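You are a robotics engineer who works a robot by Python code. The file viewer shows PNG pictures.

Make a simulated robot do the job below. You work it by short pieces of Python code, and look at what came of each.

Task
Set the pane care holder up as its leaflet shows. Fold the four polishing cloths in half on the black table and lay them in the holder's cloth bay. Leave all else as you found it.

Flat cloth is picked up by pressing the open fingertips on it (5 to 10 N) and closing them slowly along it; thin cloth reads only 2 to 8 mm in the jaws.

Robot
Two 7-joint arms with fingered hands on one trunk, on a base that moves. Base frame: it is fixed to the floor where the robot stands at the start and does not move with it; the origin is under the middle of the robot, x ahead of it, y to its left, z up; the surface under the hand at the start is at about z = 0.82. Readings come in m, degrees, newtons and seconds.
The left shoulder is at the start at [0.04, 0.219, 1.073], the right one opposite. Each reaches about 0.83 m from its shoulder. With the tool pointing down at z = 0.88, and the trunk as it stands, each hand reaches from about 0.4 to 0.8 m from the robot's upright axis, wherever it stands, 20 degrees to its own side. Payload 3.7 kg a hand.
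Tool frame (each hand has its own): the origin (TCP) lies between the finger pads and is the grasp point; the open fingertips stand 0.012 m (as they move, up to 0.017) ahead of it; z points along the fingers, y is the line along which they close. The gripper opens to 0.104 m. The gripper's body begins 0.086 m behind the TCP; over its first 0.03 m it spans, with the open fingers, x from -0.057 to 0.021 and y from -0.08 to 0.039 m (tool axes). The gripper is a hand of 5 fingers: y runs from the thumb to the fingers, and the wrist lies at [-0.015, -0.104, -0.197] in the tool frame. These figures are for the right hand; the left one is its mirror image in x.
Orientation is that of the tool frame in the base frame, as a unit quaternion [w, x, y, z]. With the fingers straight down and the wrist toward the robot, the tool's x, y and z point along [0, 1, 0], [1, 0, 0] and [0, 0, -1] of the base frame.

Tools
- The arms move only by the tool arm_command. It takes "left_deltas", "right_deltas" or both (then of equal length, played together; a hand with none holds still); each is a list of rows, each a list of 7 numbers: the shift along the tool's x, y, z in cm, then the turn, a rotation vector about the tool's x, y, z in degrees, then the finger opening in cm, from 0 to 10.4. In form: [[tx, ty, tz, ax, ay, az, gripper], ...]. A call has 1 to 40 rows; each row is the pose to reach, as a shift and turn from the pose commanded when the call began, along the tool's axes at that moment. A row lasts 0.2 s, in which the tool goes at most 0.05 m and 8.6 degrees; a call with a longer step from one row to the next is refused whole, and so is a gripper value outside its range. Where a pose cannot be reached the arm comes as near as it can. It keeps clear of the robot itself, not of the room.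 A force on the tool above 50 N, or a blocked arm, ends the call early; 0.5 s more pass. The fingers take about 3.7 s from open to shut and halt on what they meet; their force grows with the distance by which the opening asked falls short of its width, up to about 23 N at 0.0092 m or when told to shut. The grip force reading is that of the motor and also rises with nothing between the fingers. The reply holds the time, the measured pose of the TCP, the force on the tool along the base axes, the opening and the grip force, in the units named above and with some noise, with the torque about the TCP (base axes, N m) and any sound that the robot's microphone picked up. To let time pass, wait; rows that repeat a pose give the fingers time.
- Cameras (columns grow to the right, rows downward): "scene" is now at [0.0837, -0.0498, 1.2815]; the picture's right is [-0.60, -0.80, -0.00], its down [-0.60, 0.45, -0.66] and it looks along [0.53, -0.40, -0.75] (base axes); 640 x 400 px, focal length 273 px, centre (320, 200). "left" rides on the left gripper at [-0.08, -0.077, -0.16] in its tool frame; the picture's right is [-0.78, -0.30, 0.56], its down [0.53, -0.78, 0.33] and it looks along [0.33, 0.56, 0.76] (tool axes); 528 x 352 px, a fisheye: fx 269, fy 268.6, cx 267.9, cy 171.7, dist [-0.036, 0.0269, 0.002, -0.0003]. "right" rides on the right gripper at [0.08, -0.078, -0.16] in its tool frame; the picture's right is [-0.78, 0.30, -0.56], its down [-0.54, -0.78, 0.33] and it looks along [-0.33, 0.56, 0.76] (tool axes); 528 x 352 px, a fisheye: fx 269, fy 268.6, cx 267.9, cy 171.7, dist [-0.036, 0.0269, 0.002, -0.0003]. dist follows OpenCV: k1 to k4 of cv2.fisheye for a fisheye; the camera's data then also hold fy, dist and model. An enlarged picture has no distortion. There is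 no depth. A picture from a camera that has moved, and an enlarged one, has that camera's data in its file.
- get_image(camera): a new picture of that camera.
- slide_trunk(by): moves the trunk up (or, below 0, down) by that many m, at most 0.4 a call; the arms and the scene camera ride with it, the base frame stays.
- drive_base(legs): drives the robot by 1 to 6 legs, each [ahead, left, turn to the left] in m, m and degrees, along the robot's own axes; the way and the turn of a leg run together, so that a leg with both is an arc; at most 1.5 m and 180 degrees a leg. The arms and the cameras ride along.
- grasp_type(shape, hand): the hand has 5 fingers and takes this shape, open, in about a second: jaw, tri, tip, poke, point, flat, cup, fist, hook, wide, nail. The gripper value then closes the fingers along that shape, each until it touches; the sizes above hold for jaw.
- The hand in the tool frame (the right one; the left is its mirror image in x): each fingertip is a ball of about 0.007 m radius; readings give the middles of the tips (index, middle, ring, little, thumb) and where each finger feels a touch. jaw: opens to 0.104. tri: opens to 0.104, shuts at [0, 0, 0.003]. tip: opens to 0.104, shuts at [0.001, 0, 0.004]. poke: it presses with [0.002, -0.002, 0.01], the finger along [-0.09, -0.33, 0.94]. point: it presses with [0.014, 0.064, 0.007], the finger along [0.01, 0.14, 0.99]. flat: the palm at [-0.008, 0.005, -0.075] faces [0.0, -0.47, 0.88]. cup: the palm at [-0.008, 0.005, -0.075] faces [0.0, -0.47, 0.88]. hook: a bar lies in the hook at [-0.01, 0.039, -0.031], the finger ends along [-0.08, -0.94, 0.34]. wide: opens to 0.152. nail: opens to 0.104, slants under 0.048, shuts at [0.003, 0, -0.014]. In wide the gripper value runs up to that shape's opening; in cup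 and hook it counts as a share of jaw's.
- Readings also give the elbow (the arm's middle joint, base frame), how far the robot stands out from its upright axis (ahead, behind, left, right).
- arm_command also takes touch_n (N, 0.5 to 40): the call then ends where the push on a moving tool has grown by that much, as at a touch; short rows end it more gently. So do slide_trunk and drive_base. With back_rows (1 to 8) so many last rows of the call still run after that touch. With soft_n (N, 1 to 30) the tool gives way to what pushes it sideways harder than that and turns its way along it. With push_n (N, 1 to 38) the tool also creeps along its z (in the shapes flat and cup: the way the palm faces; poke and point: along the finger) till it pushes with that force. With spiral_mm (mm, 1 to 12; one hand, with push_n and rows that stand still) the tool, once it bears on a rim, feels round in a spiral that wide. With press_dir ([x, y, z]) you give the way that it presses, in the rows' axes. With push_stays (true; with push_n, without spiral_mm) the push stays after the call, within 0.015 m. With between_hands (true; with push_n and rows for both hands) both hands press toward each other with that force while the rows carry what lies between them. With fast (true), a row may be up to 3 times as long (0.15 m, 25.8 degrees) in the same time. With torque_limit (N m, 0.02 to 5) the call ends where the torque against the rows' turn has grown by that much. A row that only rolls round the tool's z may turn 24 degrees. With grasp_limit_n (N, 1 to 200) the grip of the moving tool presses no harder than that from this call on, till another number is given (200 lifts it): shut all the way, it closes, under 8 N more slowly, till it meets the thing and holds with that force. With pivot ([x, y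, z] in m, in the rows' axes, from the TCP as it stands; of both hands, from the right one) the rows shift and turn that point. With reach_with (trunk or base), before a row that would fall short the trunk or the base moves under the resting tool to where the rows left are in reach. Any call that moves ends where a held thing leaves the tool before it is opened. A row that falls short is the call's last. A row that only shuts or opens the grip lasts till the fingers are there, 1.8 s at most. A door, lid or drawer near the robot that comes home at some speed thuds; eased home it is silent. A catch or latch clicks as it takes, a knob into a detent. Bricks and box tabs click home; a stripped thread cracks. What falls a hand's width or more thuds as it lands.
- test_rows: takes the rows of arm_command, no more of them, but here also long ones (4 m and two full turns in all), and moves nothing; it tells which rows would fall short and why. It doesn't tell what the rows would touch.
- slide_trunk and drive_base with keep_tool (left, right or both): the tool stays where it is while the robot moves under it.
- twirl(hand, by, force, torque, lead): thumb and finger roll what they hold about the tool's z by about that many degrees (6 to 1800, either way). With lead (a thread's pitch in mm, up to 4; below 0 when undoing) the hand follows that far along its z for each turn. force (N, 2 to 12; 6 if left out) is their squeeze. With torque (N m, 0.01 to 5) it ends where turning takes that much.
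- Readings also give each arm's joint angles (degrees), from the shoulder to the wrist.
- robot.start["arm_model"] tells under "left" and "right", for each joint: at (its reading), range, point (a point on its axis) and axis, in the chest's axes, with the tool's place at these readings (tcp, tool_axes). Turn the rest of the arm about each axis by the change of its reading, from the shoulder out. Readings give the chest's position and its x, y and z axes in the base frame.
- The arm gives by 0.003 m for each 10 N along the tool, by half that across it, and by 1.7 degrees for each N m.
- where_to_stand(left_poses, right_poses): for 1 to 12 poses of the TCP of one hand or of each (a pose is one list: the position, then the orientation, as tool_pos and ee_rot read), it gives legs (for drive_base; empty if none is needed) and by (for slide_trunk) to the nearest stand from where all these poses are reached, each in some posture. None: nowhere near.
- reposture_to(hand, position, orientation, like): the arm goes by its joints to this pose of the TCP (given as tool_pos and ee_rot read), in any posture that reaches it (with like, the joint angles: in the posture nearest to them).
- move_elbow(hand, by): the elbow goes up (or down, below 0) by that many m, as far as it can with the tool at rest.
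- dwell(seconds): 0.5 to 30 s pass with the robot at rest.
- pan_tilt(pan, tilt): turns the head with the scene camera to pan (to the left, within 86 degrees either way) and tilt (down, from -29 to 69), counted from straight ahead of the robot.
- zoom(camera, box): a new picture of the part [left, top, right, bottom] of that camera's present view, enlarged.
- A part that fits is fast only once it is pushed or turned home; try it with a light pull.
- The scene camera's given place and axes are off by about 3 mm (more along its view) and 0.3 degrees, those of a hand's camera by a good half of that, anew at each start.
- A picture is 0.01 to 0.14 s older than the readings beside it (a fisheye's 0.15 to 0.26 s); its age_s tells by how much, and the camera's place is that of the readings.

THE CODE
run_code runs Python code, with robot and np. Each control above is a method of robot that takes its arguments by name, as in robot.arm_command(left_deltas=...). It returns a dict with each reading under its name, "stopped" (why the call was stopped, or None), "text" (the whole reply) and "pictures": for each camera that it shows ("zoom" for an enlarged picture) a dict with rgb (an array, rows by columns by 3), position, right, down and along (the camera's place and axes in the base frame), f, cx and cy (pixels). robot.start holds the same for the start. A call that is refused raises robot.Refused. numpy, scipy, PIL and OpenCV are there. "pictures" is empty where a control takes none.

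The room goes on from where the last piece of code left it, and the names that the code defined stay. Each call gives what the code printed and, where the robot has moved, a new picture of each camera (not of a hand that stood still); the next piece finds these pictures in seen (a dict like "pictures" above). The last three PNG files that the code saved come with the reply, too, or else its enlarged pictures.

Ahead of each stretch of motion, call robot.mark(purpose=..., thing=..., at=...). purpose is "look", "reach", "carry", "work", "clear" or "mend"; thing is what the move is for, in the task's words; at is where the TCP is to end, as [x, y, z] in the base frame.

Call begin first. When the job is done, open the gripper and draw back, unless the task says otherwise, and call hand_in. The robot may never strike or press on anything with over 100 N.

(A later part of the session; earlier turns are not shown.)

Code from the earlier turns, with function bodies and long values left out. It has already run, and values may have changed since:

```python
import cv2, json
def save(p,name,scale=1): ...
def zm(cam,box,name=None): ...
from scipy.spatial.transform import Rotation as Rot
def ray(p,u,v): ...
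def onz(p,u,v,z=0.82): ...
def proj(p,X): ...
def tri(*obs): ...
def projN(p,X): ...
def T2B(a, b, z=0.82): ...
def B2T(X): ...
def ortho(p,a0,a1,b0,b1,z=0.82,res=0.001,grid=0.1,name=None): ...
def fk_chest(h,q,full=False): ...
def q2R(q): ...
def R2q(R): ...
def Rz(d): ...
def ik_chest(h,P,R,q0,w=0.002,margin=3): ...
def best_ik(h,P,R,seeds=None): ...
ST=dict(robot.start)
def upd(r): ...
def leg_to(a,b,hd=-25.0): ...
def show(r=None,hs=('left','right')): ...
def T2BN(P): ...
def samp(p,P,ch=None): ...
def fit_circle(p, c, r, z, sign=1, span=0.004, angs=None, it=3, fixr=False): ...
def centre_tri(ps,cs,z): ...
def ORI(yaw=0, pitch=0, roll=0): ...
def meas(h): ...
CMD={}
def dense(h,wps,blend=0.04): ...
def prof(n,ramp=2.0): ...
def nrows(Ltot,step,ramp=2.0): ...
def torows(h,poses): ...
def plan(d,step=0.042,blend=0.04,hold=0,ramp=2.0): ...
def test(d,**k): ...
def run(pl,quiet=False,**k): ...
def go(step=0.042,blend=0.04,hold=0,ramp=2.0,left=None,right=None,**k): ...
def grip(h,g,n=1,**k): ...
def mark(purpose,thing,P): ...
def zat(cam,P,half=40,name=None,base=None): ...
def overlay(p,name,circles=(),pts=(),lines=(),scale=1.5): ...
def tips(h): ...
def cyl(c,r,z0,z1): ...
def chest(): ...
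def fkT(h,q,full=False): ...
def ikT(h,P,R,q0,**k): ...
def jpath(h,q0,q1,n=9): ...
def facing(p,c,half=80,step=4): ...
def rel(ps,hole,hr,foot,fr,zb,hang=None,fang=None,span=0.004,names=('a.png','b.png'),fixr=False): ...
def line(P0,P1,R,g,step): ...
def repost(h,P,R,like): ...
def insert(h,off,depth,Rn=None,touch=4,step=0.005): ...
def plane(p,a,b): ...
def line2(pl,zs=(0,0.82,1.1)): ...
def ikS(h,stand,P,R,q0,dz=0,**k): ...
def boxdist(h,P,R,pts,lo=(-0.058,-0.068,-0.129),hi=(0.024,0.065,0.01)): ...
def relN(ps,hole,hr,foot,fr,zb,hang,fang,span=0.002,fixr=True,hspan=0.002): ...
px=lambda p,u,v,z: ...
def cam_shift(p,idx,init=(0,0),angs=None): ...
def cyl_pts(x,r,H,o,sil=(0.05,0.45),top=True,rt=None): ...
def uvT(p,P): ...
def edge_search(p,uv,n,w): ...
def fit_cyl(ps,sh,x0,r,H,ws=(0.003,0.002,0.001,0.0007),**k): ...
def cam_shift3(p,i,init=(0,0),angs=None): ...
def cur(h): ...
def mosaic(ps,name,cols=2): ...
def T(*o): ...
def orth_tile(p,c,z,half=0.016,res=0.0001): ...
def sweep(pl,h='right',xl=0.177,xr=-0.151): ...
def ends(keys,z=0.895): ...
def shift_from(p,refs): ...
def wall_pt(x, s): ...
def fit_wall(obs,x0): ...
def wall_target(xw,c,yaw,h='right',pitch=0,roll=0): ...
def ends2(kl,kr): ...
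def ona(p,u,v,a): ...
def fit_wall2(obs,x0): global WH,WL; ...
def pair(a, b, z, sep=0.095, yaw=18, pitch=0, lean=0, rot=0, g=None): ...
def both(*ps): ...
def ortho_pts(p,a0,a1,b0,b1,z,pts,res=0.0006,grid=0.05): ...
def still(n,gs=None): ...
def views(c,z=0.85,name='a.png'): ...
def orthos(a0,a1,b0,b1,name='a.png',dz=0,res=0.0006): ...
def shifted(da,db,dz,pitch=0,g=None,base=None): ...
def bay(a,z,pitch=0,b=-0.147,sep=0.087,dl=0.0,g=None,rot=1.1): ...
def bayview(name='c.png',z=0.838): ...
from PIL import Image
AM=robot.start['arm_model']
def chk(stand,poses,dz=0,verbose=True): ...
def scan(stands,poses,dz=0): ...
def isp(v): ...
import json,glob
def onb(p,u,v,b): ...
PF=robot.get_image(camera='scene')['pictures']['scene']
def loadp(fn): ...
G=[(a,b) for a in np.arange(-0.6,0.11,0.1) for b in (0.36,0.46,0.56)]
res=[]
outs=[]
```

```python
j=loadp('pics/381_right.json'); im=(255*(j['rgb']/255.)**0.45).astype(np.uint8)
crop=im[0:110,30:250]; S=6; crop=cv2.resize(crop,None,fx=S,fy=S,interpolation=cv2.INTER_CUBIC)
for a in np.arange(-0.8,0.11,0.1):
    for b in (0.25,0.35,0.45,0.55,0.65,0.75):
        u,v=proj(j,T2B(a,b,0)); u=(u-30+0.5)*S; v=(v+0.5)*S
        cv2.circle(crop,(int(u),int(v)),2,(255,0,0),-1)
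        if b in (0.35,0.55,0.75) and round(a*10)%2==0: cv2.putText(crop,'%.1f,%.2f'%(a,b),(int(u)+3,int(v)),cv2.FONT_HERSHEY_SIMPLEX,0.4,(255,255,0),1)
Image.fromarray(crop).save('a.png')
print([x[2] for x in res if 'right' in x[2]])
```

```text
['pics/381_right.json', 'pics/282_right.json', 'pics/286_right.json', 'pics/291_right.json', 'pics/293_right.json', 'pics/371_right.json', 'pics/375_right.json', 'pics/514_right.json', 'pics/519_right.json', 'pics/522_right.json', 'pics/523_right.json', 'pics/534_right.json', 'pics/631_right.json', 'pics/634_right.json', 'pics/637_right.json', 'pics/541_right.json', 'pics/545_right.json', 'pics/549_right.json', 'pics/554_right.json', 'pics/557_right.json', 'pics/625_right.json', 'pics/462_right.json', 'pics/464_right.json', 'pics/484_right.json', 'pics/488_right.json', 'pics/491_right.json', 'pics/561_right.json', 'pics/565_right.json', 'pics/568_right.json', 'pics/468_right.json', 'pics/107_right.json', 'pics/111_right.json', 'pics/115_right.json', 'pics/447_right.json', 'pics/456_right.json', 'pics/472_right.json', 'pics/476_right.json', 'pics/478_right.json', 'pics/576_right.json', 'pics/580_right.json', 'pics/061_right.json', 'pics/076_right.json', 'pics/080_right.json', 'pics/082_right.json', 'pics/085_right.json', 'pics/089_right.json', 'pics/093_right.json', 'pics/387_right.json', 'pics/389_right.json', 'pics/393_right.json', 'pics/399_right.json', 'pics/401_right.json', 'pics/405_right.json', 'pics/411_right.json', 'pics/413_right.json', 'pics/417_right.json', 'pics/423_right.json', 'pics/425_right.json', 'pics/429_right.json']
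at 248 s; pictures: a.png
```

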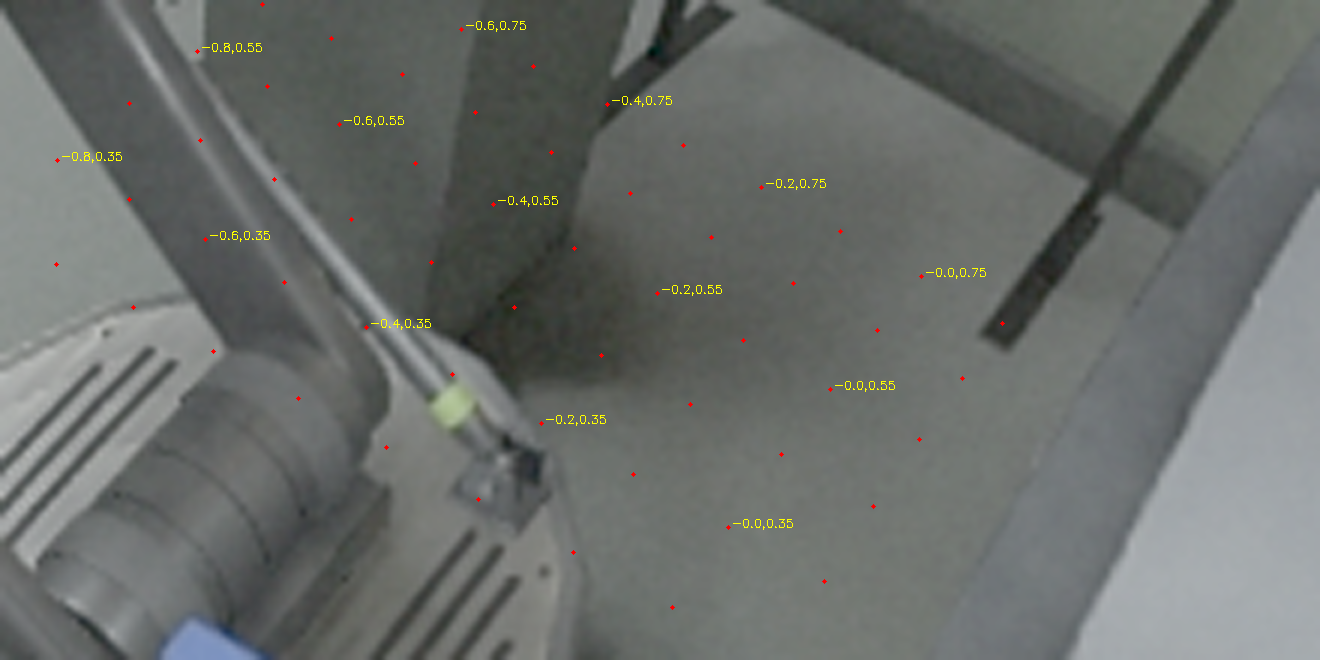

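```python
for uv in [(460/6+30-0.5,340/6-0.5),(570/6+30-0.5,243/6-0.5),(430/6+30-0.5,262/6-0.5)]: print(B2T(onz(j,*uv,0.0)).round(3))
PED=np.array([-0.325,0.355])
qLn=np.array([99,50,-90,89,75,-60,25.])
def scan2(stands,poses,qL=None,dz=0):
    for st in stands:
        s=''; ok=True
        for h in ('left','right'):
            q=np.array(ST[h+'_joint angles'] if (h=='right' or qL is None) else qL,float); rg=np.array(AM[h]['range'],float); mm=999; ee=0
            for nm,p in poses:
                P,R,_=p[h]; q,e,el,wr=ikS(h,st,P,R,q,dz)
                m=np.minimum(q-rg[:,0],rg[:,1]-q); 
                if m.min()<mm: mm=m.min(); jm=m.argmin()+1
                ee=max(ee,e)
            s+=' | %s e %.3f m %d(q%d) elb %s q %s'%(h[0],ee,mm,jm,el[:2].round(2),np.round(q).astype(int))
        print(st,'ped %.2f'%np.linalg.norm(np.array(st[:2])-PED),s)
Y=[('hover',pair(0.34,0.474,0.96,sep=0.088,yaw=15,rot=1.9)),('pinch',pair(0.34,0.474,0.837,sep=0.088,yaw=15,rot=1.9))]
SS=[(a,b,hd) for a,b in ((-0.16,0.07),(-0.10,0.11),(-0.05,0.16),(-0.01,0.22)) for hd in (5,15,25,35)]
print('flipped'); scan2(SS,Y)
print('normal'); scan2(SS,Y,qLn)
```

```text
[-0.319  0.387  0.   ]
[-0.308  0.553  0.   ]
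[-0.402  0.45   0.   ]
flipped
(-0.16, 0.07, 5) ped 0.33  | l e 0.017 m 3(q7) elb [-0.05  0.59] q [ 124   68 -144   92  -90   30 -169] | r e 0.023 m 3(q2) elb [0.17 0.01] q [ 83 -20 -90  56  48 -67  71]
(-0.16, 0.07, 15) ped 0.33  | l e 0.019 m 3(q7) elb [-0.06  0.58] q [ 108   54 -127   84  -90   31 -169] | r e 0.000 m 5(q2) elb [0.19 0.05] q [ 87 -17 -93  52  54 -73  73]
(-0.16, 0.07, 25) ped 0.33  | l e 0.022 m 3(q7) elb [-0.07  0.56] q [ 102   39 -120   77  -90   31 -169] | r e 0.000 m 21(q2) elb [0.24 0.05] q [ 87  -1 -93  66  52 -78  81]
(-0.16, 0.07, 35) ped 0.33  | l e 0.028 m 3(q7) elb [-0.08  0.54] q [  99   24 -117   68  -90   30 -169] | r e 0.000 m 23(q6) elb [0.28 0.05] q [ 87  13 -92  79  50 -83  88]
(-0.1, 0.11, 5) ped 0.33  | l e 0.009 m 3(q7) elb [-0.04  0.65] q [ 131   79 -144  105  -95   38 -169] | r e 0.000 m 3(q2) elb [0.24 0.05] q [ 88 -20 -96  67  54 -76  81]
(-0.1, 0.11, 15) ped 0.33  | l e 0.010 m 3(q7) elb [-0.04  0.64] q [ 115   61 -131   98  -90   33 -169] | r e 0.000 m 15(q2) elb [0.28 0.05] q [ 87  -8 -94  77  51 -82  87]
(-0.1, 0.11, 25) ped 0.33  | l e 0.013 m 3(q7) elb [-0.05  0.62] q [ 105   47 -120   90  -90   34 -169] | r e 0.000 m 19(q6) elb [0.32 0.06] q [ 87   5 -94  88  50 -87  93]
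(-0.1, 0.11, 35) ped 0.33  | l e 0.017 m 3(q7) elb [-0.06  0.6 ] q [ 101   32 -116   82  -90   33 -169] | r e 0.000 m 15(q6) elb [0.35 0.07] q [ 87  18 -93  97  50 -92  99]
(-0.05, 0.16, 5) ped 0.34  | l e 0.000 m 4(q7) elb [-0.03  0.7 ] q [  93   89 -100  118 -103   47 -165] | r e 0.000 m 11(q2) elb [0.31 0.06] q [ 88 -11 -95  89  51 -85  92]
(-0.05, 0.16, 15) ped 0.34  | l e 0.000 m 3(q7) elb [-0.03  0.7 ] q [  90   72  -98  111 -102   47 -165] | r e 0.000 m 17(q6) elb [0.34 0.07] q [ 88  -1 -95  97  51 -90  98]
(-0.05, 0.16, 25) ped 0.34  | l e 0.002 m 3(q7) elb [-0.04  0.69] q [  87   56  -94  102  -99   48 -169] | r e 0.000 m 13(q6) elb [0.38 0.08] q [ 88  10 -95 106  51 -94 104]
(-0.05, 0.16, 35) ped 0.34  | l e 0.006 m 3(q7) elb [-0.04  0.66] q [ 101   38 -114   94  -90   36 -169] | r e 0.000 m 8(q6) elb [0.41 0.1 ] q [ 88  21 -95 114  51 -99 110]
(-0.01, 0.22, 5) ped 0.34  | l e 0.000 m 10(q4) elb [-0.    0.76] q [  92   91 -101  133 -115   51 -148] | r e 0.000 m 16(q6) elb [0.36 0.07] q [ 89  -3 -96 108  50 -91 101]
(-0.01, 0.22, 15) ped 0.34  | l e 0.000 m 17(q4) elb [-0.    0.76] q [  90   74  -99  126 -114   50 -148] | r e 0.000 m 12(q6) elb [0.39 0.09] q [ 89   6 -97 115  51 -96 107]
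(-0.01, 0.22, 25) ped 0.34  | l e 0.000 m 15(q7) elb [-0.01  0.75] q [  89   58  -97  118 -111   50 -151] | r e 0.000 m 8(q6) elb [0.43 0.11] q [  89   16  -97  122   52 -100  114]
(-0.01, 0.22, 35) ped 0.34  | l e 0.000 m 10(q7) elb [-0.02  0.73] q [  89   44  -96  109 -107   49 -157] | r e 0.000 m 5(q6) elb [0.46 0.14] q [  90   25  -99  130   53 -103  121]
normal
(-0.16, 0.07, 5) ped 0.33  | l e 0.000 m 48(q6) elb [-0.05  0.6 ] q [ 85  73 -90  81  97 -48 -12] | r e 0.023 m 3(q2) elb [0.17 0.01] q [ 83 -20 -90  56  48 -67  71]
(-0.16, 0.07, 15) ped 0.33  | l e 0.000 m 48(q6) elb [-0.05  0.58] q [ 82  55 -84  71  95 -52 -16] | r e 0.000 m 5(q2) elb [0.19 0.05] q [ 87 -17 -93  52  54 -73  73]
(-0.16, 0.07, 25) ped 0.33  | l e 0.000 m 47(q6) elb [-0.05  0.56] q [ 81  36 -80  57  95 -55 -22] | r e 0.000 m 21(q2) elb [0.24 0.05] q [ 87  -1 -93  66  52 -78  81]
(-0.16, 0.07, 35) ped 0.33  | l e 0.000 m 29(q4) elb [-0.04  0.5 ] q [ 82  15 -76  36  95 -59 -34] | r e 0.000 m 23(q6) elb [0.28 0.05] q [ 87  13 -92  79  50 -83  88]
(-0.1, 0.11, 5) ped 0.33  | l e 0.000 m 42(q4) elb [-0.05  0.65] q [ 89  83 -96 102  88 -46   1] | r e 0.000 m 3(q2) elb [0.24 0.05] q [ 88 -20 -96  67  54 -76  81]
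(-0.1, 0.11, 15) ped 0.33  | l e 0.000 m 50(q6) elb [-0.05  0.64] q [ 85  66 -91  93  88 -48  -1] | r e 0.000 m 15(q2) elb [0.28 0.05] q [ 87  -8 -94  77  51 -82  87]
(-0.1, 0.11, 25) ped 0.33  | l e 0.000 m 50(q6) elb [-0.05  0.63] q [ 83  49 -87  83  89 -51  -5] | r e 0.000 m 19(q6) elb [0.32 0.06] q [ 87   5 -94  88  50 -87  93]
(-0.1, 0.11, 35) ped 0.33  | l e 0.000 m 49(q6) elb [-0.05  0.6 ] q [ 82  32 -84  71  91 -53 -12] | r e 0.000 m 15(q6) elb [0.35 0.07] q [ 87  18 -93  97  50 -92  99]
(-0.05, 0.16, 5) ped 0.34  | l e 0.000 m 25(q4) elb [-0.03  0.7 ] q [ 91  89 -98 118  77 -47  15] | r e 0.000 m 11(q2) elb [0.31 0.06] q [ 88 -11 -95  89  51 -85  92]
(-0.05, 0.16, 15) ped 0.34  | l e 0.000 m 32(q4) elb [-0.04  0.7 ] q [ 88  72 -95 111  78 -48  15] | r e 0.000 m 17(q6) elb [0.34 0.07] q [ 88  -1 -95  97  51 -90  98]
(-0.05, 0.16, 25) ped 0.34  | l e 0.000 m 41(q4) elb [-0.04  0.69] q [ 86  56 -92 102  80 -49  11] | r e 0.000 m 13(q6) elb [0.38 0.08] q [ 88  10 -95 106  51 -94 104]
(-0.05, 0.16, 35) ped 0.34  | l e 0.000 m 51(q6) elb [-0.05  0.67] q [ 85  41 -89  92  83 -51   5] | r e 0.000 m 8(q6) elb [0.41 0.1 ] q [ 88  21 -95 114  51 -99 110]
(-0.01, 0.22, 5) ped 0.34  | l e 0.000 m 10(q4) elb [-0.    0.76] q [ 90  91 -99 133  65 -51  32] | r e 0.000 m 16(q6) elb [0.36 0.07] q [ 89  -3 -96 108  50 -91 101]
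(-0.01, 0.22, 15) ped 0.34  | l e 0.000 m 17(q4) elb [-0.    0.76] q [ 88  74 -96 126  66 -51  32] | r e 0.000 m 12(q6) elb [0.39 0.09] q [ 89   6 -97 115  51 -96 107]
(-0.01, 0.22, 25) ped 0.34  | l e 0.000 m 26(q4) elb [-0.01  0.75] q [ 87  58 -94 118  69 -51  28] | r e 0.000 m 8(q6) elb [0.43 0.11] q [  89   16  -97  122   52 -100  114]
(-0.01, 0.22, 35) ped 0.34  | l e 0.000 m 35(q4) elb [-0.02  0.73] q [ 86  44 -93 109  73 -51  22] | r e 0.000 m 5(q6) elb [0.46 0.14] q [  90   25  -99  130   53 -103  121]
at 248 s; pictures: none, as the robot has not moved
```

```python
PED=np.array([-0.32,0.365])
scan2([(-0.03,0.19,12),(-0.03,0.19,15),(-0.025,0.2,15),(-0.025,0.2,20)],Y)
Gp=[('hover',pair(0.65,0.482,0.96,sep=0.088,yaw=15,rot=0)),('pinch',pair(0.65,0.482,0.837,sep=0.088,yaw=15,rot=0))]
SS=[(0.0,b,hd) for b in (0.24,0.30,0.34) for hd in (0,8,16)]
print('green flipped'); scan2(SS,Gp)
print('green normal'); scan2(SS,Gp,qLn)
Pp=[('hover',pair(0.652,0.197,0.96,sep=0.088,yaw=15,rot=2)),('pinch',pair(0.652,0.197,0.837,sep=0.088,yaw=15,rot=2))]
print('purple flipped'); scan2([(-0.02,0.06,0),(-0.02,0.15,0),(0.0,0.10,0)],Pp)
```

```text
(-0.03, 0.19, 12) ped 0.34  | l e 0.000 m 11(q7) elb [-0.02  0.73] q [  91   79  -99  121 -108   48 -156] | r e 0.000 m 16(q6) elb [0.36 0.07] q [ 88   0 -96 104  51 -91 101]
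(-0.03, 0.19, 15) ped 0.34  | l e 0.000 m 10(q7) elb [-0.02  0.73] q [  90   74  -98  119 -108   48 -157] | r e 0.000 m 14(q6) elb [0.37 0.08] q [ 88   3 -96 106  51 -93 103]
(-0.025, 0.2, 15) ped 0.34  | l e 0.000 m 13(q7) elb [-0.02  0.74] q [  90   74  -98  121 -110   49 -154] | r e 0.000 m 14(q6) elb [0.38 0.08] q [ 88   4 -96 109  51 -94 104]
(-0.025, 0.2, 20) ped 0.34  | l e 0.000 m 12(q7) elb [-0.02  0.74] q [  90   65  -97  117 -108   49 -155] | r e 0.000 m 12(q6) elb [0.39 0.09] q [ 88   9 -96 113  51 -96 107]
green flipped
(0.0, 0.24, 0) ped 0.34  | l e 0.007 m 3(q7) elb [0.27 0.68] q [  95   47 -107   69  -90   42 -169] | r e 0.006 m 3(q2) elb [0.33 0.15] q [ 85 -20 -90  26  65 -55  39]
(0.0, 0.24, 8) ped 0.34  | l e 0.011 m 3(q7) elb [0.26 0.66] q [  93   34 -106   61  -90   41 -169] | r e 0.000 m 16(q2) elb [0.37 0.12] q [ 85  -5 -88  43  58 -61  48]
(0.0, 0.24, 16) ped 0.34  | l e 0.017 m 3(q7) elb [0.24 0.64] q [  92   21 -106   54  -90   39 -169] | r e 0.000 m 31(q2) elb [0.41 0.1 ] q [ 85  10 -89  58  56 -65  57]
(0.0, 0.3, 0) ped 0.33  | l e 0.000 m 4(q7) elb [0.28 0.72] q [  88   43  -95   70  -99   48 -164] | r e 0.000 m 14(q2) elb [0.35 0.14] q [ 84  -7 -87  43  60 -59  42]
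(0.0, 0.3, 8) ped 0.33  | l e 0.004 m 3(q7) elb [0.27 0.7 ] q [  92   29 -102   59  -90   44 -169] | r e 0.000 m 29(q2) elb [0.38 0.11] q [ 85   8 -88  59  57 -63  51]
(0.0, 0.3, 16) ped 0.33  | l e 0.010 m 3(q7) elb [0.26 0.67] q [  91   16 -103   52  -90   43 -169] | r e 0.000 m 39(q6) elb [0.41 0.09] q [ 85  21 -88  71  55 -66  58]
(0.0, 0.34, 0) ped 0.32  | l e 0.000 m 10(q7) elb [0.3  0.75] q [  89   40  -96   72 -102   49 -157] | r e 0.000 m 23(q2) elb [0.36 0.14] q [ 84   1 -87  53  59 -60  43]
(0.0, 0.34, 8) ped 0.32  | l e 0.000 m 3(q7) elb [0.28 0.72] q [  88   26  -94   60  -98   49 -165] | r e 0.000 m 36(q2) elb [0.38 0.11] q [ 84  15 -88  66  57 -63  51]
(0.0, 0.34, 16) ped 0.32  | l e 0.006 m 3(q7) elb [0.27 0.69] q [  90   11 -101   49  -90   45 -169] | r e 0.000 m 39(q6) elb [0.41 0.1 ] q [ 84  28 -88  77  55 -66  57]
green normal
(0.0, 0.24, 0) ped 0.34  | l e 0.000 m 51(q6) elb [0.27 0.68] q [ 85  47 -88  65  85 -50   3] | r e 0.006 m 3(q2) elb [0.33 0.15] q [ 85 -20 -90  26  65 -55  39]
(0.0, 0.24, 8) ped 0.34  | l e 0.000 m 47(q4) elb [0.26 0.65] q [ 84  32 -85  52  87 -52  -4] | r e 0.000 m 16(q2) elb [0.37 0.12] q [ 85  -5 -88  43  58 -61  48]
(0.0, 0.24, 16) ped 0.34  | l e 0.000 m 26(q4) elb [0.26 0.6 ] q [ 84  14 -80  33  89 -53 -16] | r e 0.000 m 31(q2) elb [0.41 0.1 ] q [ 85  10 -89  58  56 -65  57]
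(0.0, 0.3, 0) ped 0.33  | l e 0.000 m 51(q6) elb [0.28 0.72] q [ 86  43 -90  70  79 -50  15] | r e 0.000 m 14(q2) elb [0.35 0.14] q [ 84  -7 -87  43  60 -59  42]
(0.0, 0.3, 8) ped 0.33  | l e 0.000 m 50(q2) elb [0.27 0.7 ] q [ 85  29 -88  58  82 -51   8] | r e 0.000 m 29(q2) elb [0.38 0.11] q [ 85   8 -88  59  57 -63  51]
(0.0, 0.3, 16) ped 0.33  | l e 0.000 m 34(q2) elb [0.26 0.66] q [ 84  13 -85  42  85 -52  -3] | r e 0.000 m 39(q6) elb [0.41 0.09] q [ 85  21 -88  71  55 -66  58]
(0.0, 0.34, 0) ped 0.32  | l e 0.000 m 51(q6) elb [0.29 0.75] q [ 87  40 -92  72  76 -51  22] | r e 0.000 m 23(q2) elb [0.36 0.14] q [ 84   1 -87  53  59 -60  43]
(0.0, 0.34, 8) ped 0.32  | l e 0.000 m 47(q2) elb [0.28 0.72] q [ 86  26 -90  60  79 -51  15] | r e 0.000 m 36(q2) elb [0.38 0.11] q [ 84  15 -88  66  57 -63  51]
(0.0, 0.34, 16) ped 0.32  | l e 0.000 m 31(q2) elb [0.27 0.69] q [ 85  10 -87  45  82 -51   4] | r e 0.000 m 39(q6) elb [0.41 0.1 ] q [ 84  28 -88  77  55 -66  57]
purple flipped
(-0.02, 0.06, 0) ped 0.43  | l e 0.000 m 10(q7) elb [0.29 0.45] q [  89   36  -96   66 -102   49 -157] | r e 0.000 m 18(q2) elb [ 0.33 -0.12] q [ 84  -3 -84  41  63 -57  32]
(-0.02, 0.15, 0) ped 0.37  | l e 0.000 m 20(q7) elb [0.31 0.49] q [  90   26  -98   65 -107   51 -145] | r e 0.000 m 34(q2) elb [ 0.33 -0.12] q [ 83  13 -84  56  64 -57  31]
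(0.0, 0.1, 0) ped 0.42  | l e 0.000 m 19(q7) elb [0.31 0.49] q [  90   35  -97   74 -108   50 -147] | r e 0.000 m 30(q2) elb [ 0.35 -0.15] q [ 84   9 -86  58  61 -59  39]
at 248 s; pictures: none, as the robot has not moved
```

```python
def legs_to(pts):
    save=ST['robot x, y, heading']; out=[]
    for a,b,rel in pts:
        out.append(leg_to(a,b,-25+rel)); X=T2B(a,b); ST['robot x, y, heading']=[X[0],X[1],-25+rel]
    ST['robot x, y, heading']=save
    return out
mark('reach','yellow cloth',(0.34,0.474,0.84))
upd(robot.pan_tilt(pan=5,tilt=48))
lg=legs_to([(-0.11,0.085,6),(-0.028,0.195,15)]); print(np.round(lg,3))
r=upd(robot.drive_base(legs=lg)); CMD.clear(); show(r); print(ST['stands out'])
orthos(0.18,0.50,0.32,0.63,'a.png')
```

```text
[[0.102 0.008 6.2  ]
 [0.101 0.093 9.   ]]
t 252.6 stopped None base [-0.0329  0.1935] -9.9 chest z 1.072
left T [0.4514 0.6382 0.9299] rv [-0.2  0.1  1.4] F [-0.1 -0.3 -0.1] w 0.0485 g 0.1 q [99.7, 57.9, -93.3, 89.2, -97.1, 59.9, -159.6] elb [0.06 0.71 1.1 ]
right T [0.5028 0.4657 0.9293] rv [-0.2 -0.1 31.1] F [-0.2 -0.1 -0.3] w 0.0492 g 0.0 q [94.1, -3.5, -85.0, 63.1, 62.0, -72.8, 53.7] elb [0.36 0.11 1.1 ]
[0.65, 0.39, 0.55, 0.27]
at 253 s; pictures: scene, right, left, a.png
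```

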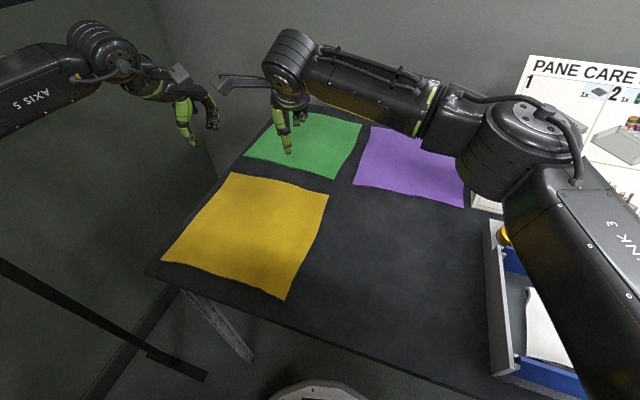

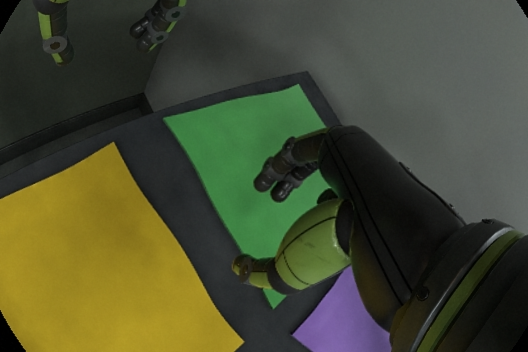

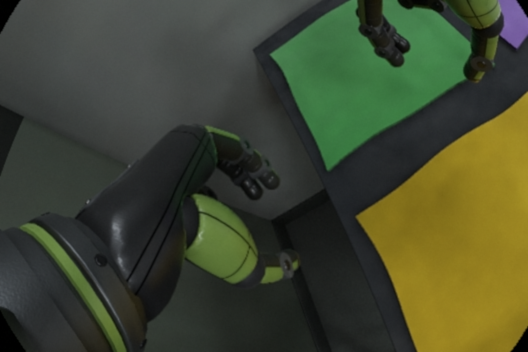

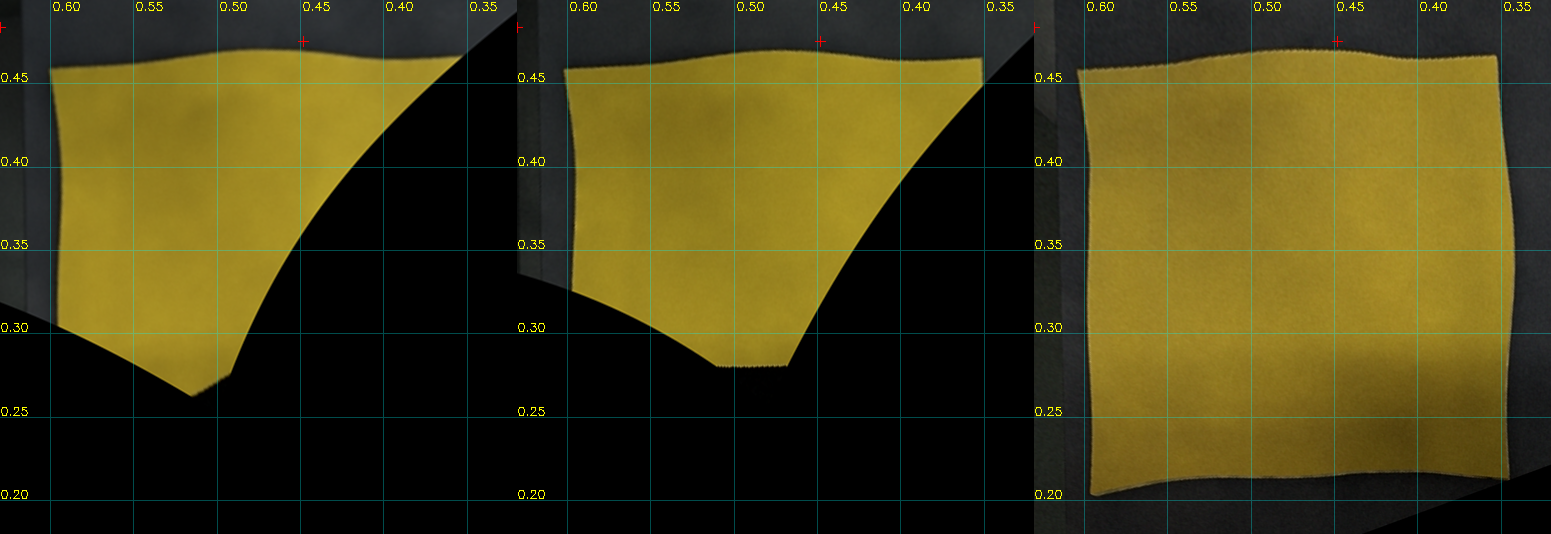

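```python
hv=pair(0.337,0.474,0.885,sep=0.088,yaw=15,rot=1.9,g=5.0)
lo=pair(0.335,0.474,0.846,sep=0.088,yaw=15,rot=1.9,pitch=-1.0,g=5.0)
lo['left']=(lo['left'][0]+[0,0,-0.002],)+lo['left'][1:]
d=both(hv,lo); test(d,step=0.035)
```

```text
9 every row is in reach
left fingertips at the last pose, as now bent (base frame): [[0.557, 0.343, 0.839], [0.569, 0.356, 0.839], [0.55, 0.393, 0.899], [0.556, 0.402, 0.906], [0.514, 0.389, 0.841]]
right fingertips at the last pose, as now bent (base frame): [[0.502, 0.212, 0.841], [0.5, 0.195, 0.841], [0.46, 0.183, 0.902], [0.457, 0.172, 0.908], [0.437, 0.212, 0.843]]
at 253 s; pictures: scene
```

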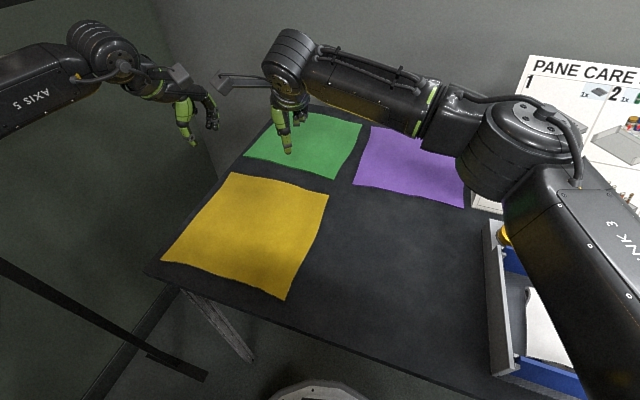

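```python
lo=pair(0.335,0.474,0.844,sep=0.088,yaw=15,rot=1.9,pitch=0,g=5.0)
lo['left']=(lo['left'][0]+[0,0,-0.002],)+lo['left'][1:]
go(step=0.035,hold=2,**both(hv,lo))
def ft():
    o={}
    for h in ('left','right'): o[h]=(B2T(ST[h+'_ft_force']),B2T(ST[h+'_torque']))
    return o
F0=ft(); print(F0)
orthos(0.18,0.50,0.32,0.63,'a.png')
```

```text
t 255.1 stopped None base [-0.0329  0.1934] -9.9 chest z 1.0714
left T [0.3323 0.5616 0.8421] rv [ -0.3   0.  -13. ] F [-0.3 -0.3  0.2] w 0.0485 g 0.1 q [91.2, 74.4, -97.6, 120.3, -107.0, 49.5, -156.3] elb [-0.03  0.73  1.07]
right T [0.3378 0.386  0.8441] rv [-0.2 -0.  17. ] F [0.1 0.  0.1] w 0.0492 g 0.1 q [87.8, 3.2, -93.7, 107.9, 50.6, -95.3, 102.1] elb [0.37 0.08 1.06]
  >> ["left joints allow a turn about the tool's z of: [0.0, -340.0]", "right joints allow a turn about the tool's z of: [90.0, -240.0]", 'stops so far: 1']
{'left': (array([-0.3203, -0.2597,  0.2   ]), array([ 0.035 , -0.0278,  0.03  ])), 'right': (array([0.0906, 0.0423, 0.1   ]), array([-0.0085,  0.0181,  0.    ]))}
at 255 s; pictures: scene, right, left, a.png
```

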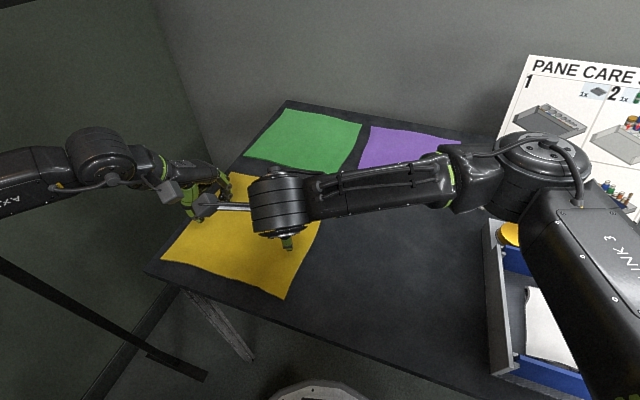

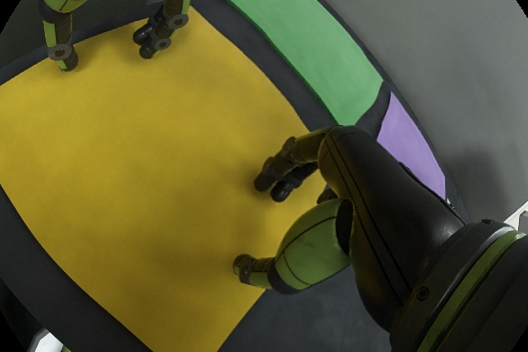

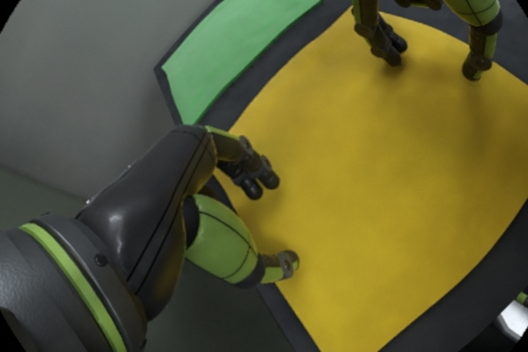

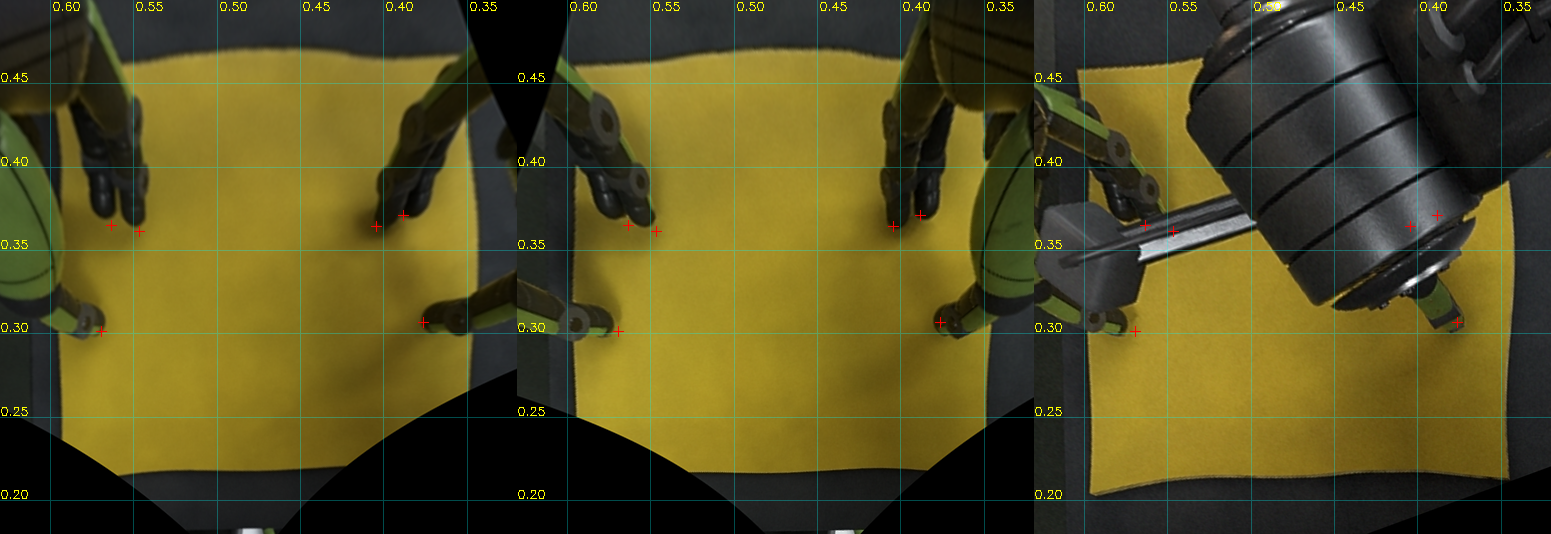

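```python
mark('work','yellow cloth',(0.34,0.474,0.836))
PL,RL=cur('left'); PR,RR_=cur('right')
tl=np.array([0.3395,0.560,0.839]); tr=np.array([0.3405,0.386,0.8425])
run({'left':[(tl,RL,5.0)],'right':[(tr,RR_,5.0)]},quiet=True)
r=run(still(5),push_n=7)
F1=ft()
for h in F1:
    F=F1[h][0]-F0[h][0]; M=F1[h][1]-F0[h][1]; R=meas(h)[1]
    Ft=R.T@F; Mt=R.T@M
    print(h,'F tool',Ft.round(2),'M tool',Mt.round(3),'cop y %.4f'%((Mt[0]+0.011*Ft[1])/Ft[2]), ST[h+'_fingertips'])
print(r['text'])
```

```text
>> ["left joints allow a turn about the tool's z of: [0.0, -340.0]", "right joints allow a turn about the tool's z of: [90.0, -240.0]", 'stops so far: 1']
t 257.4 stopped None base [-0.0329  0.1934] -9.9 chest z 1.0715
left T [0.3402 0.5598 0.8333] rv [ -0.2  -0.3 -13. ] F [-0.4 -0.6  7.8] w 0.0497 g 0.1 q [89.7, 72.7, -97.9, 118.7, -108.6, 47.9, -155.6] elb [-0.02  0.73  1.07]
right T [0.3401 0.3858 0.8375] rv [ 0.1 -0.3 17.1] F [-0.2  0.8  6.5] w 0.0499 g 0.2 q [87.1, 3.4, -94.4, 107.5, 49.4, -94.5, 102.0] elb [0.37 0.07 1.05]
  >> ["left joints allow a turn about the tool's z of: [0.0, -340.0]", "right joints allow a turn about the tool's z of: [90.0, -240.0]", 'stops so far: 1']
left F tool [-0.38  0.07 -7.6 ] M tool [ 0.006  0.008 -0.01 ] cop y -0.0009 [[-0.0087, 0.0323, 0.004], [0.0088, 0.0318, 0.004], [0.0246, -0.0073, -0.0549], [0.0355, -0.0083, -0.0619], [-0.0002, -0.0333, 0.0032]]
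right F tool [ 0.81  0.03 -6.4 ] M tool [-0.064 -0.021 -0.04 ] cop y 0.0099 [[0.0094, 0.0306, 0.0039], [-0.0094, 0.0316, 0.0036], [-0.0256, -0.0068, -0.0562], [-0.0354, -0.0099, -0.0622], [-0.0007, -0.0331, 0.0022]]
time_s: 257.4
left_tool_pos: [0.5449, 0.3636, 0.8333]
left_ee_rot: [0.003, 0.899, 0.438, 0.0]
left_ft_force: [-0.6, -0.4, 7.8]
left_mean force: [-0.34, -0.04, 4.63]
left_torque: [0.03, -0.04, 0.04]
left_width: 0.0497
left_finger_force: 0.1
left_shape: tri
left_fingertips: [[-0.0087, 0.0323, 0.004], [0.0088, 0.0318, 0.004], [0.0246, -0.0073, -0.0549], [0.0355, -0.0083, -0.0619], [-0.0002, -0.0333, 0.0032]]
left_joint angles: [89.7, 72.7, -97.9, 118.7, -108.6, 47.9, -155.6]
left_elbow: [0.2919, 0.669, 1.0691]
right_tool_pos: [0.4713, 0.2059, 0.8375]
right_ee_rot: [0.002, 0.754, 0.657, 0.002]
right_ft_force: [0.2, 0.8, 6.5]
right_mean force: [0.22, 0.53, 4.25]
right_torque: [-0.03, -0.04, 0.04]
right_width: 0.0499
right_finger_force: 0.2
right_shape: tri
right_fingertips: [[0.0094, 0.0306, 0.0039], [-0.0094, 0.0316, 0.0036], [-0.0256, -0.0068, -0.0562], [-0.0354, -0.0099, -0.0622], [-0.0007, -0.0331, 0.0022]]
right_joint angles: [87.1, 3.4, -94.4, 107.5, 49.4, -94.5, 102.0]
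right_elbow: [0.367, -0.0891, 1.0541]
left joints allow a turn about the tool's z of: [0.0, -340.0]
right joints allow a turn about the tool's z of: [90.0, -240.0]
trunk travel left (down, up): [-0.31, 0.162]
robot x, y, heading: [0.0519, 0.1892, -9.9]
stands out: [0.52, 0.4, 0.59, 0.28]
chest position: [0.0531, 0.189, 1.0715]
chest axes: [[0.985, -0.1724, -0.0002], [0.1724, 0.985, -0.0015], [0.0004, 0.0014, 1.0]]
head pan, tilt: [5.0, 48.0]
stops so far: 1
at 257 s; pictures: scene, right, left
```

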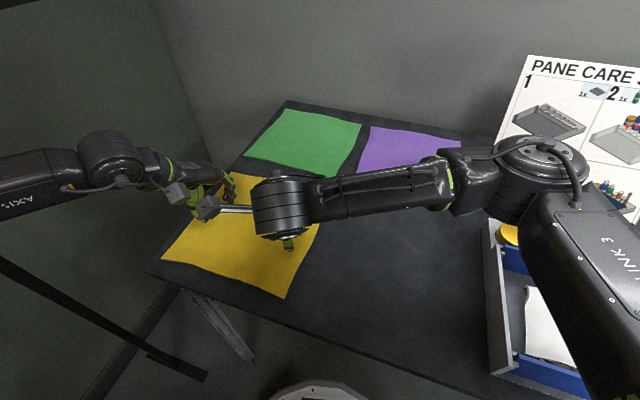

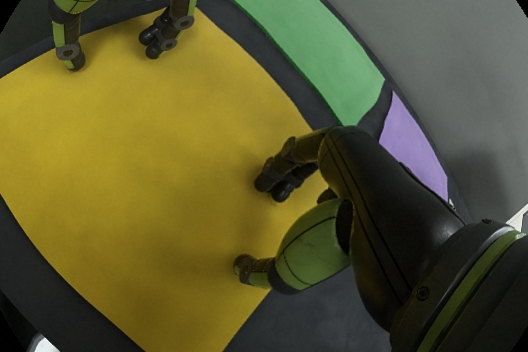

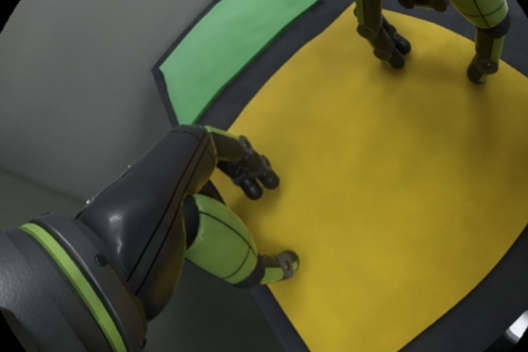

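```python
gs=[5.0,4.4,3.8,3.2,2.6,2.0,1.4,0,0]
pl=still(len(gs),gs)
Rp=Rot.from_euler('y',0.7,degrees=True).as_matrix()
pl['left']=[(P,Rp@R,g) for P,R,g in pl['left']]
r=run(pl,push_n=7,grasp_limit_n=20)
orthos(0.18,0.50,0.32,0.63,'a.png')
```

```text
t 258.9 stopped stopped in row 4 (left hand): the held thing left the tool; the commanded pose is now the measured one base [-0.0331  0.1935] -9.9 chest z 1.0713
left T [0.3407 0.5591 0.8338] rv [ -0.2  -0.  -13.2] F [-2.1 -0.1  4.9] w 0.0278 g 0.1 q [89.8, 72.4, -97.7, 118.6, -108.2, 48.3, -155.7] elb [-0.02  0.73  1.07]
right T [0.3428 0.3868 0.8369] rv [ 0.  -0.6 16.9] F [2.  1.2 1.9] w 0.0214 g 9.3 q [87.0, 3.4, -94.5, 107.3, 49.0, -94.5, 102.1] elb [0.37 0.07 1.05]
  >> ["left joints allow a turn about the tool's z of: [0.0, -340.0]", "right joints allow a turn about the tool's z of: [90.0, -240.0]", 'stops so far: 1', 'stopped in row 4 (left hand): the held thing left the tool; the commanded pose is now the measured one']
at 259 s; pictures: scene, right, left, a.png
```

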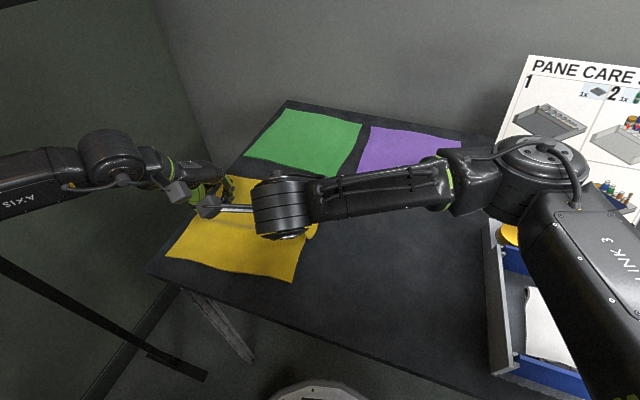

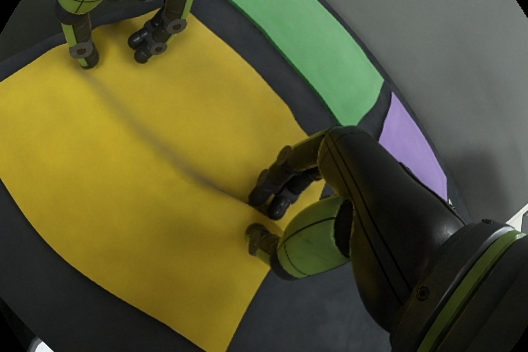

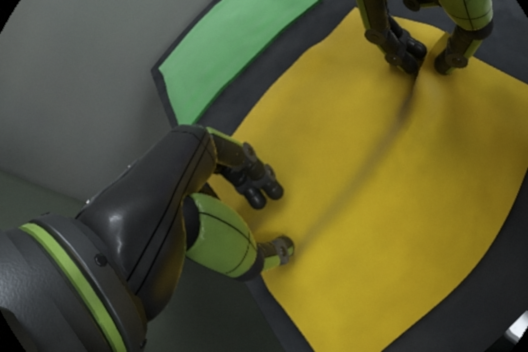

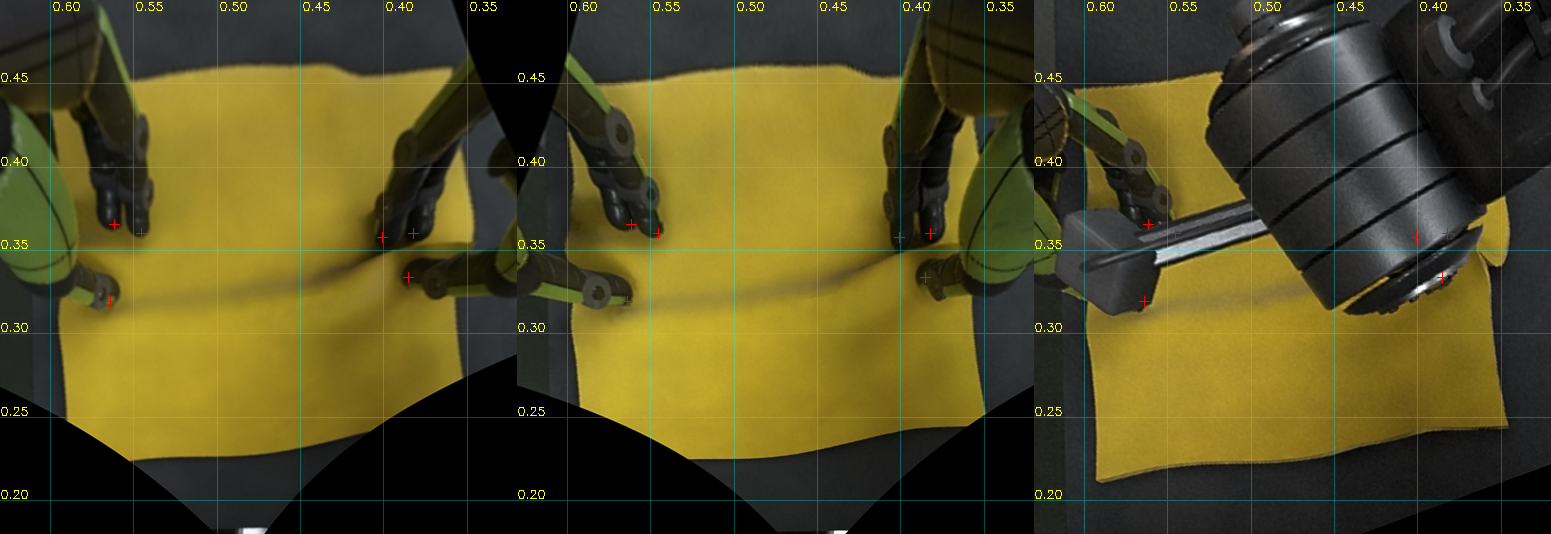

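```python
print(r['text'])
PL,RL=meas('left'); PR,RR_=meas('right')
mosaic([zat('left',PL,55),zat('right',PL,45),zat('left',PR,45),zat('right',PR,55)],'a.png',2)
```

```text
time_s: 258.9
left_tool_pos: [0.5451, 0.3627, 0.8338]
left_ee_rot: [0.001, 0.9, 0.437, -0.001]
left_ft_force: [-1.9, 0.8, 4.9]
left_mean force: [1.89, -2.78, 4.86]
left_torque: [-0.04, -0.07, 0.02]
left_width: 0.0278
left_finger_force: 0.1
left_shape: tri
left_fingertips: [[-0.0095, 0.0219, 0.0041], [0.0078, 0.0232, 0.0037], [0.025, -0.0073, -0.056], [0.0355, -0.0083, -0.0619], [-0.0002, -0.0221, 0.0027]]
left_joint angles: [89.8, 72.4, -97.7, 118.6, -108.2, 48.3, -155.7]
left_elbow: [0.2941, 0.6689, 1.0691]
right_tool_pos: [0.4742, 0.2057, 0.8369]
right_ee_rot: [0.004, 0.755, 0.655, 0.003]
right_ft_force: [2.3, 0.3, 1.9]
right_mean force: [2.98, 0.56, 4.85]
right_torque: [-0.01, -0.02, -0.02]
right_width: 0.0214
right_finger_force: 9.3
right_shape: tri
right_fingertips: [[0.0088, 0.0177, 0.0032], [-0.0095, 0.0149, 0.0019], [-0.0249, -0.0062, -0.0641], [-0.036, -0.0068, -0.0699], [0.0008, -0.0093, 0.0002]]
right_joint angles: [87.0, 3.4, -94.5, 107.3, 49.0, -94.5, 102.1]
right_elbow: [0.367, -0.0891, 1.0541]
left joints allow a turn about the tool's z of: [0.0, -340.0]
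right joints allow a turn about the tool's z of: [90.0, -240.0]
trunk travel left (down, up): [-0.309, 0.162]
robot x, y, heading: [0.0518, 0.1893, -9.9]
stands out: [0.52, 0.4, 0.59, 0.28]
chest position: [0.0537, 0.1891, 1.0713]
chest axes: [[0.9851, -0.1719, -0.0008], [0.1719, 0.9851, -0.002], [0.0012, 0.0018, 1.0]]
head pan, tilt: [5.0, 48.0]
stops so far: 1
stopped in row 4 (left hand): the held thing left the tool; the commanded pose is now the measured one
at 259 s; pictures: a.png
```

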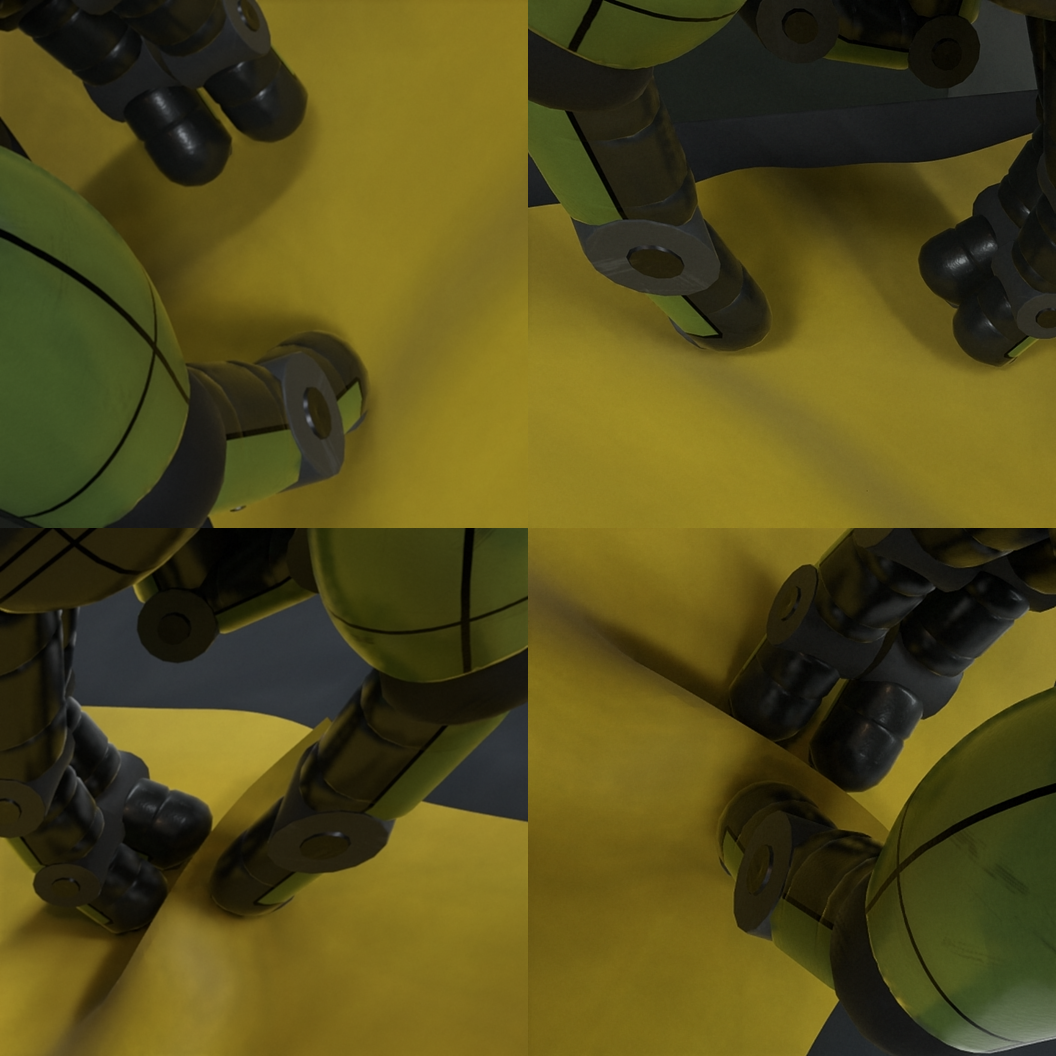

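```python
gs=[2.4,1.9,1.4,0,0]
pl=still(len(gs),gs); pl['right']=[(P,R,0) for P,R,g in pl['right']]
r=run(pl,push_n=7,grasp_limit_n=20)
orthos(0.18,0.50,0.32,0.63,'a.png')
PL,RL=meas('left'); PR,RR_=meas('right')
mosaic([zat('left',PL,55),zat('right',PL,45),zat('left',PR,45),zat('right',PR,55)],'b.png',4)
print(ST['left_fingertips'],ST['right_fingertips'])
```

```text
t 262.0 stopped None base [-0.0329  0.1934] -9.9 chest z 1.0714
left T [0.3429 0.5579 0.8319] rv [ -0.2  -0.3 -13.3] F [ 3.3 -1.9  5. ] w 0.0101 g 19.9 q [89.4, 72.3, -97.7, 118.3, -108.6, 47.7, -155.6] elb [-0.02  0.73  1.07]
right T [0.3434 0.3864 0.8371] rv [ 0.2 -0.5 16.8] F [ 0.2 -1.3  7.9] w 0.007 g 20.1 q [86.9, 3.3, -94.4, 107.1, 49.0, -94.5, 102.0] elb [0.37 0.07 1.05]
  >> ["left joints allow a turn about the tool's z of: [0.0, -340.0]", "right joints allow a turn about the tool's z of: [90.0, -240.0]", 'stops so far: 1']
[[-0.0077, 0.0102, 0.0027], [0.0101, 0.0077, 0.0014], [0.0244, -0.0064, -0.0644], [0.0374, -0.006, -0.0691], [-0.0025, 0.0032, -0.0034]] [[0.0085, 0.0102, 0.0032], [-0.0079, 0.0087, 0.0027], [-0.0251, -0.0039, -0.0643], [-0.0368, -0.0057, -0.0699], [0.002, -0.0062, 0.0012]]
at 262 s; pictures: scene, right, left, a.png
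```

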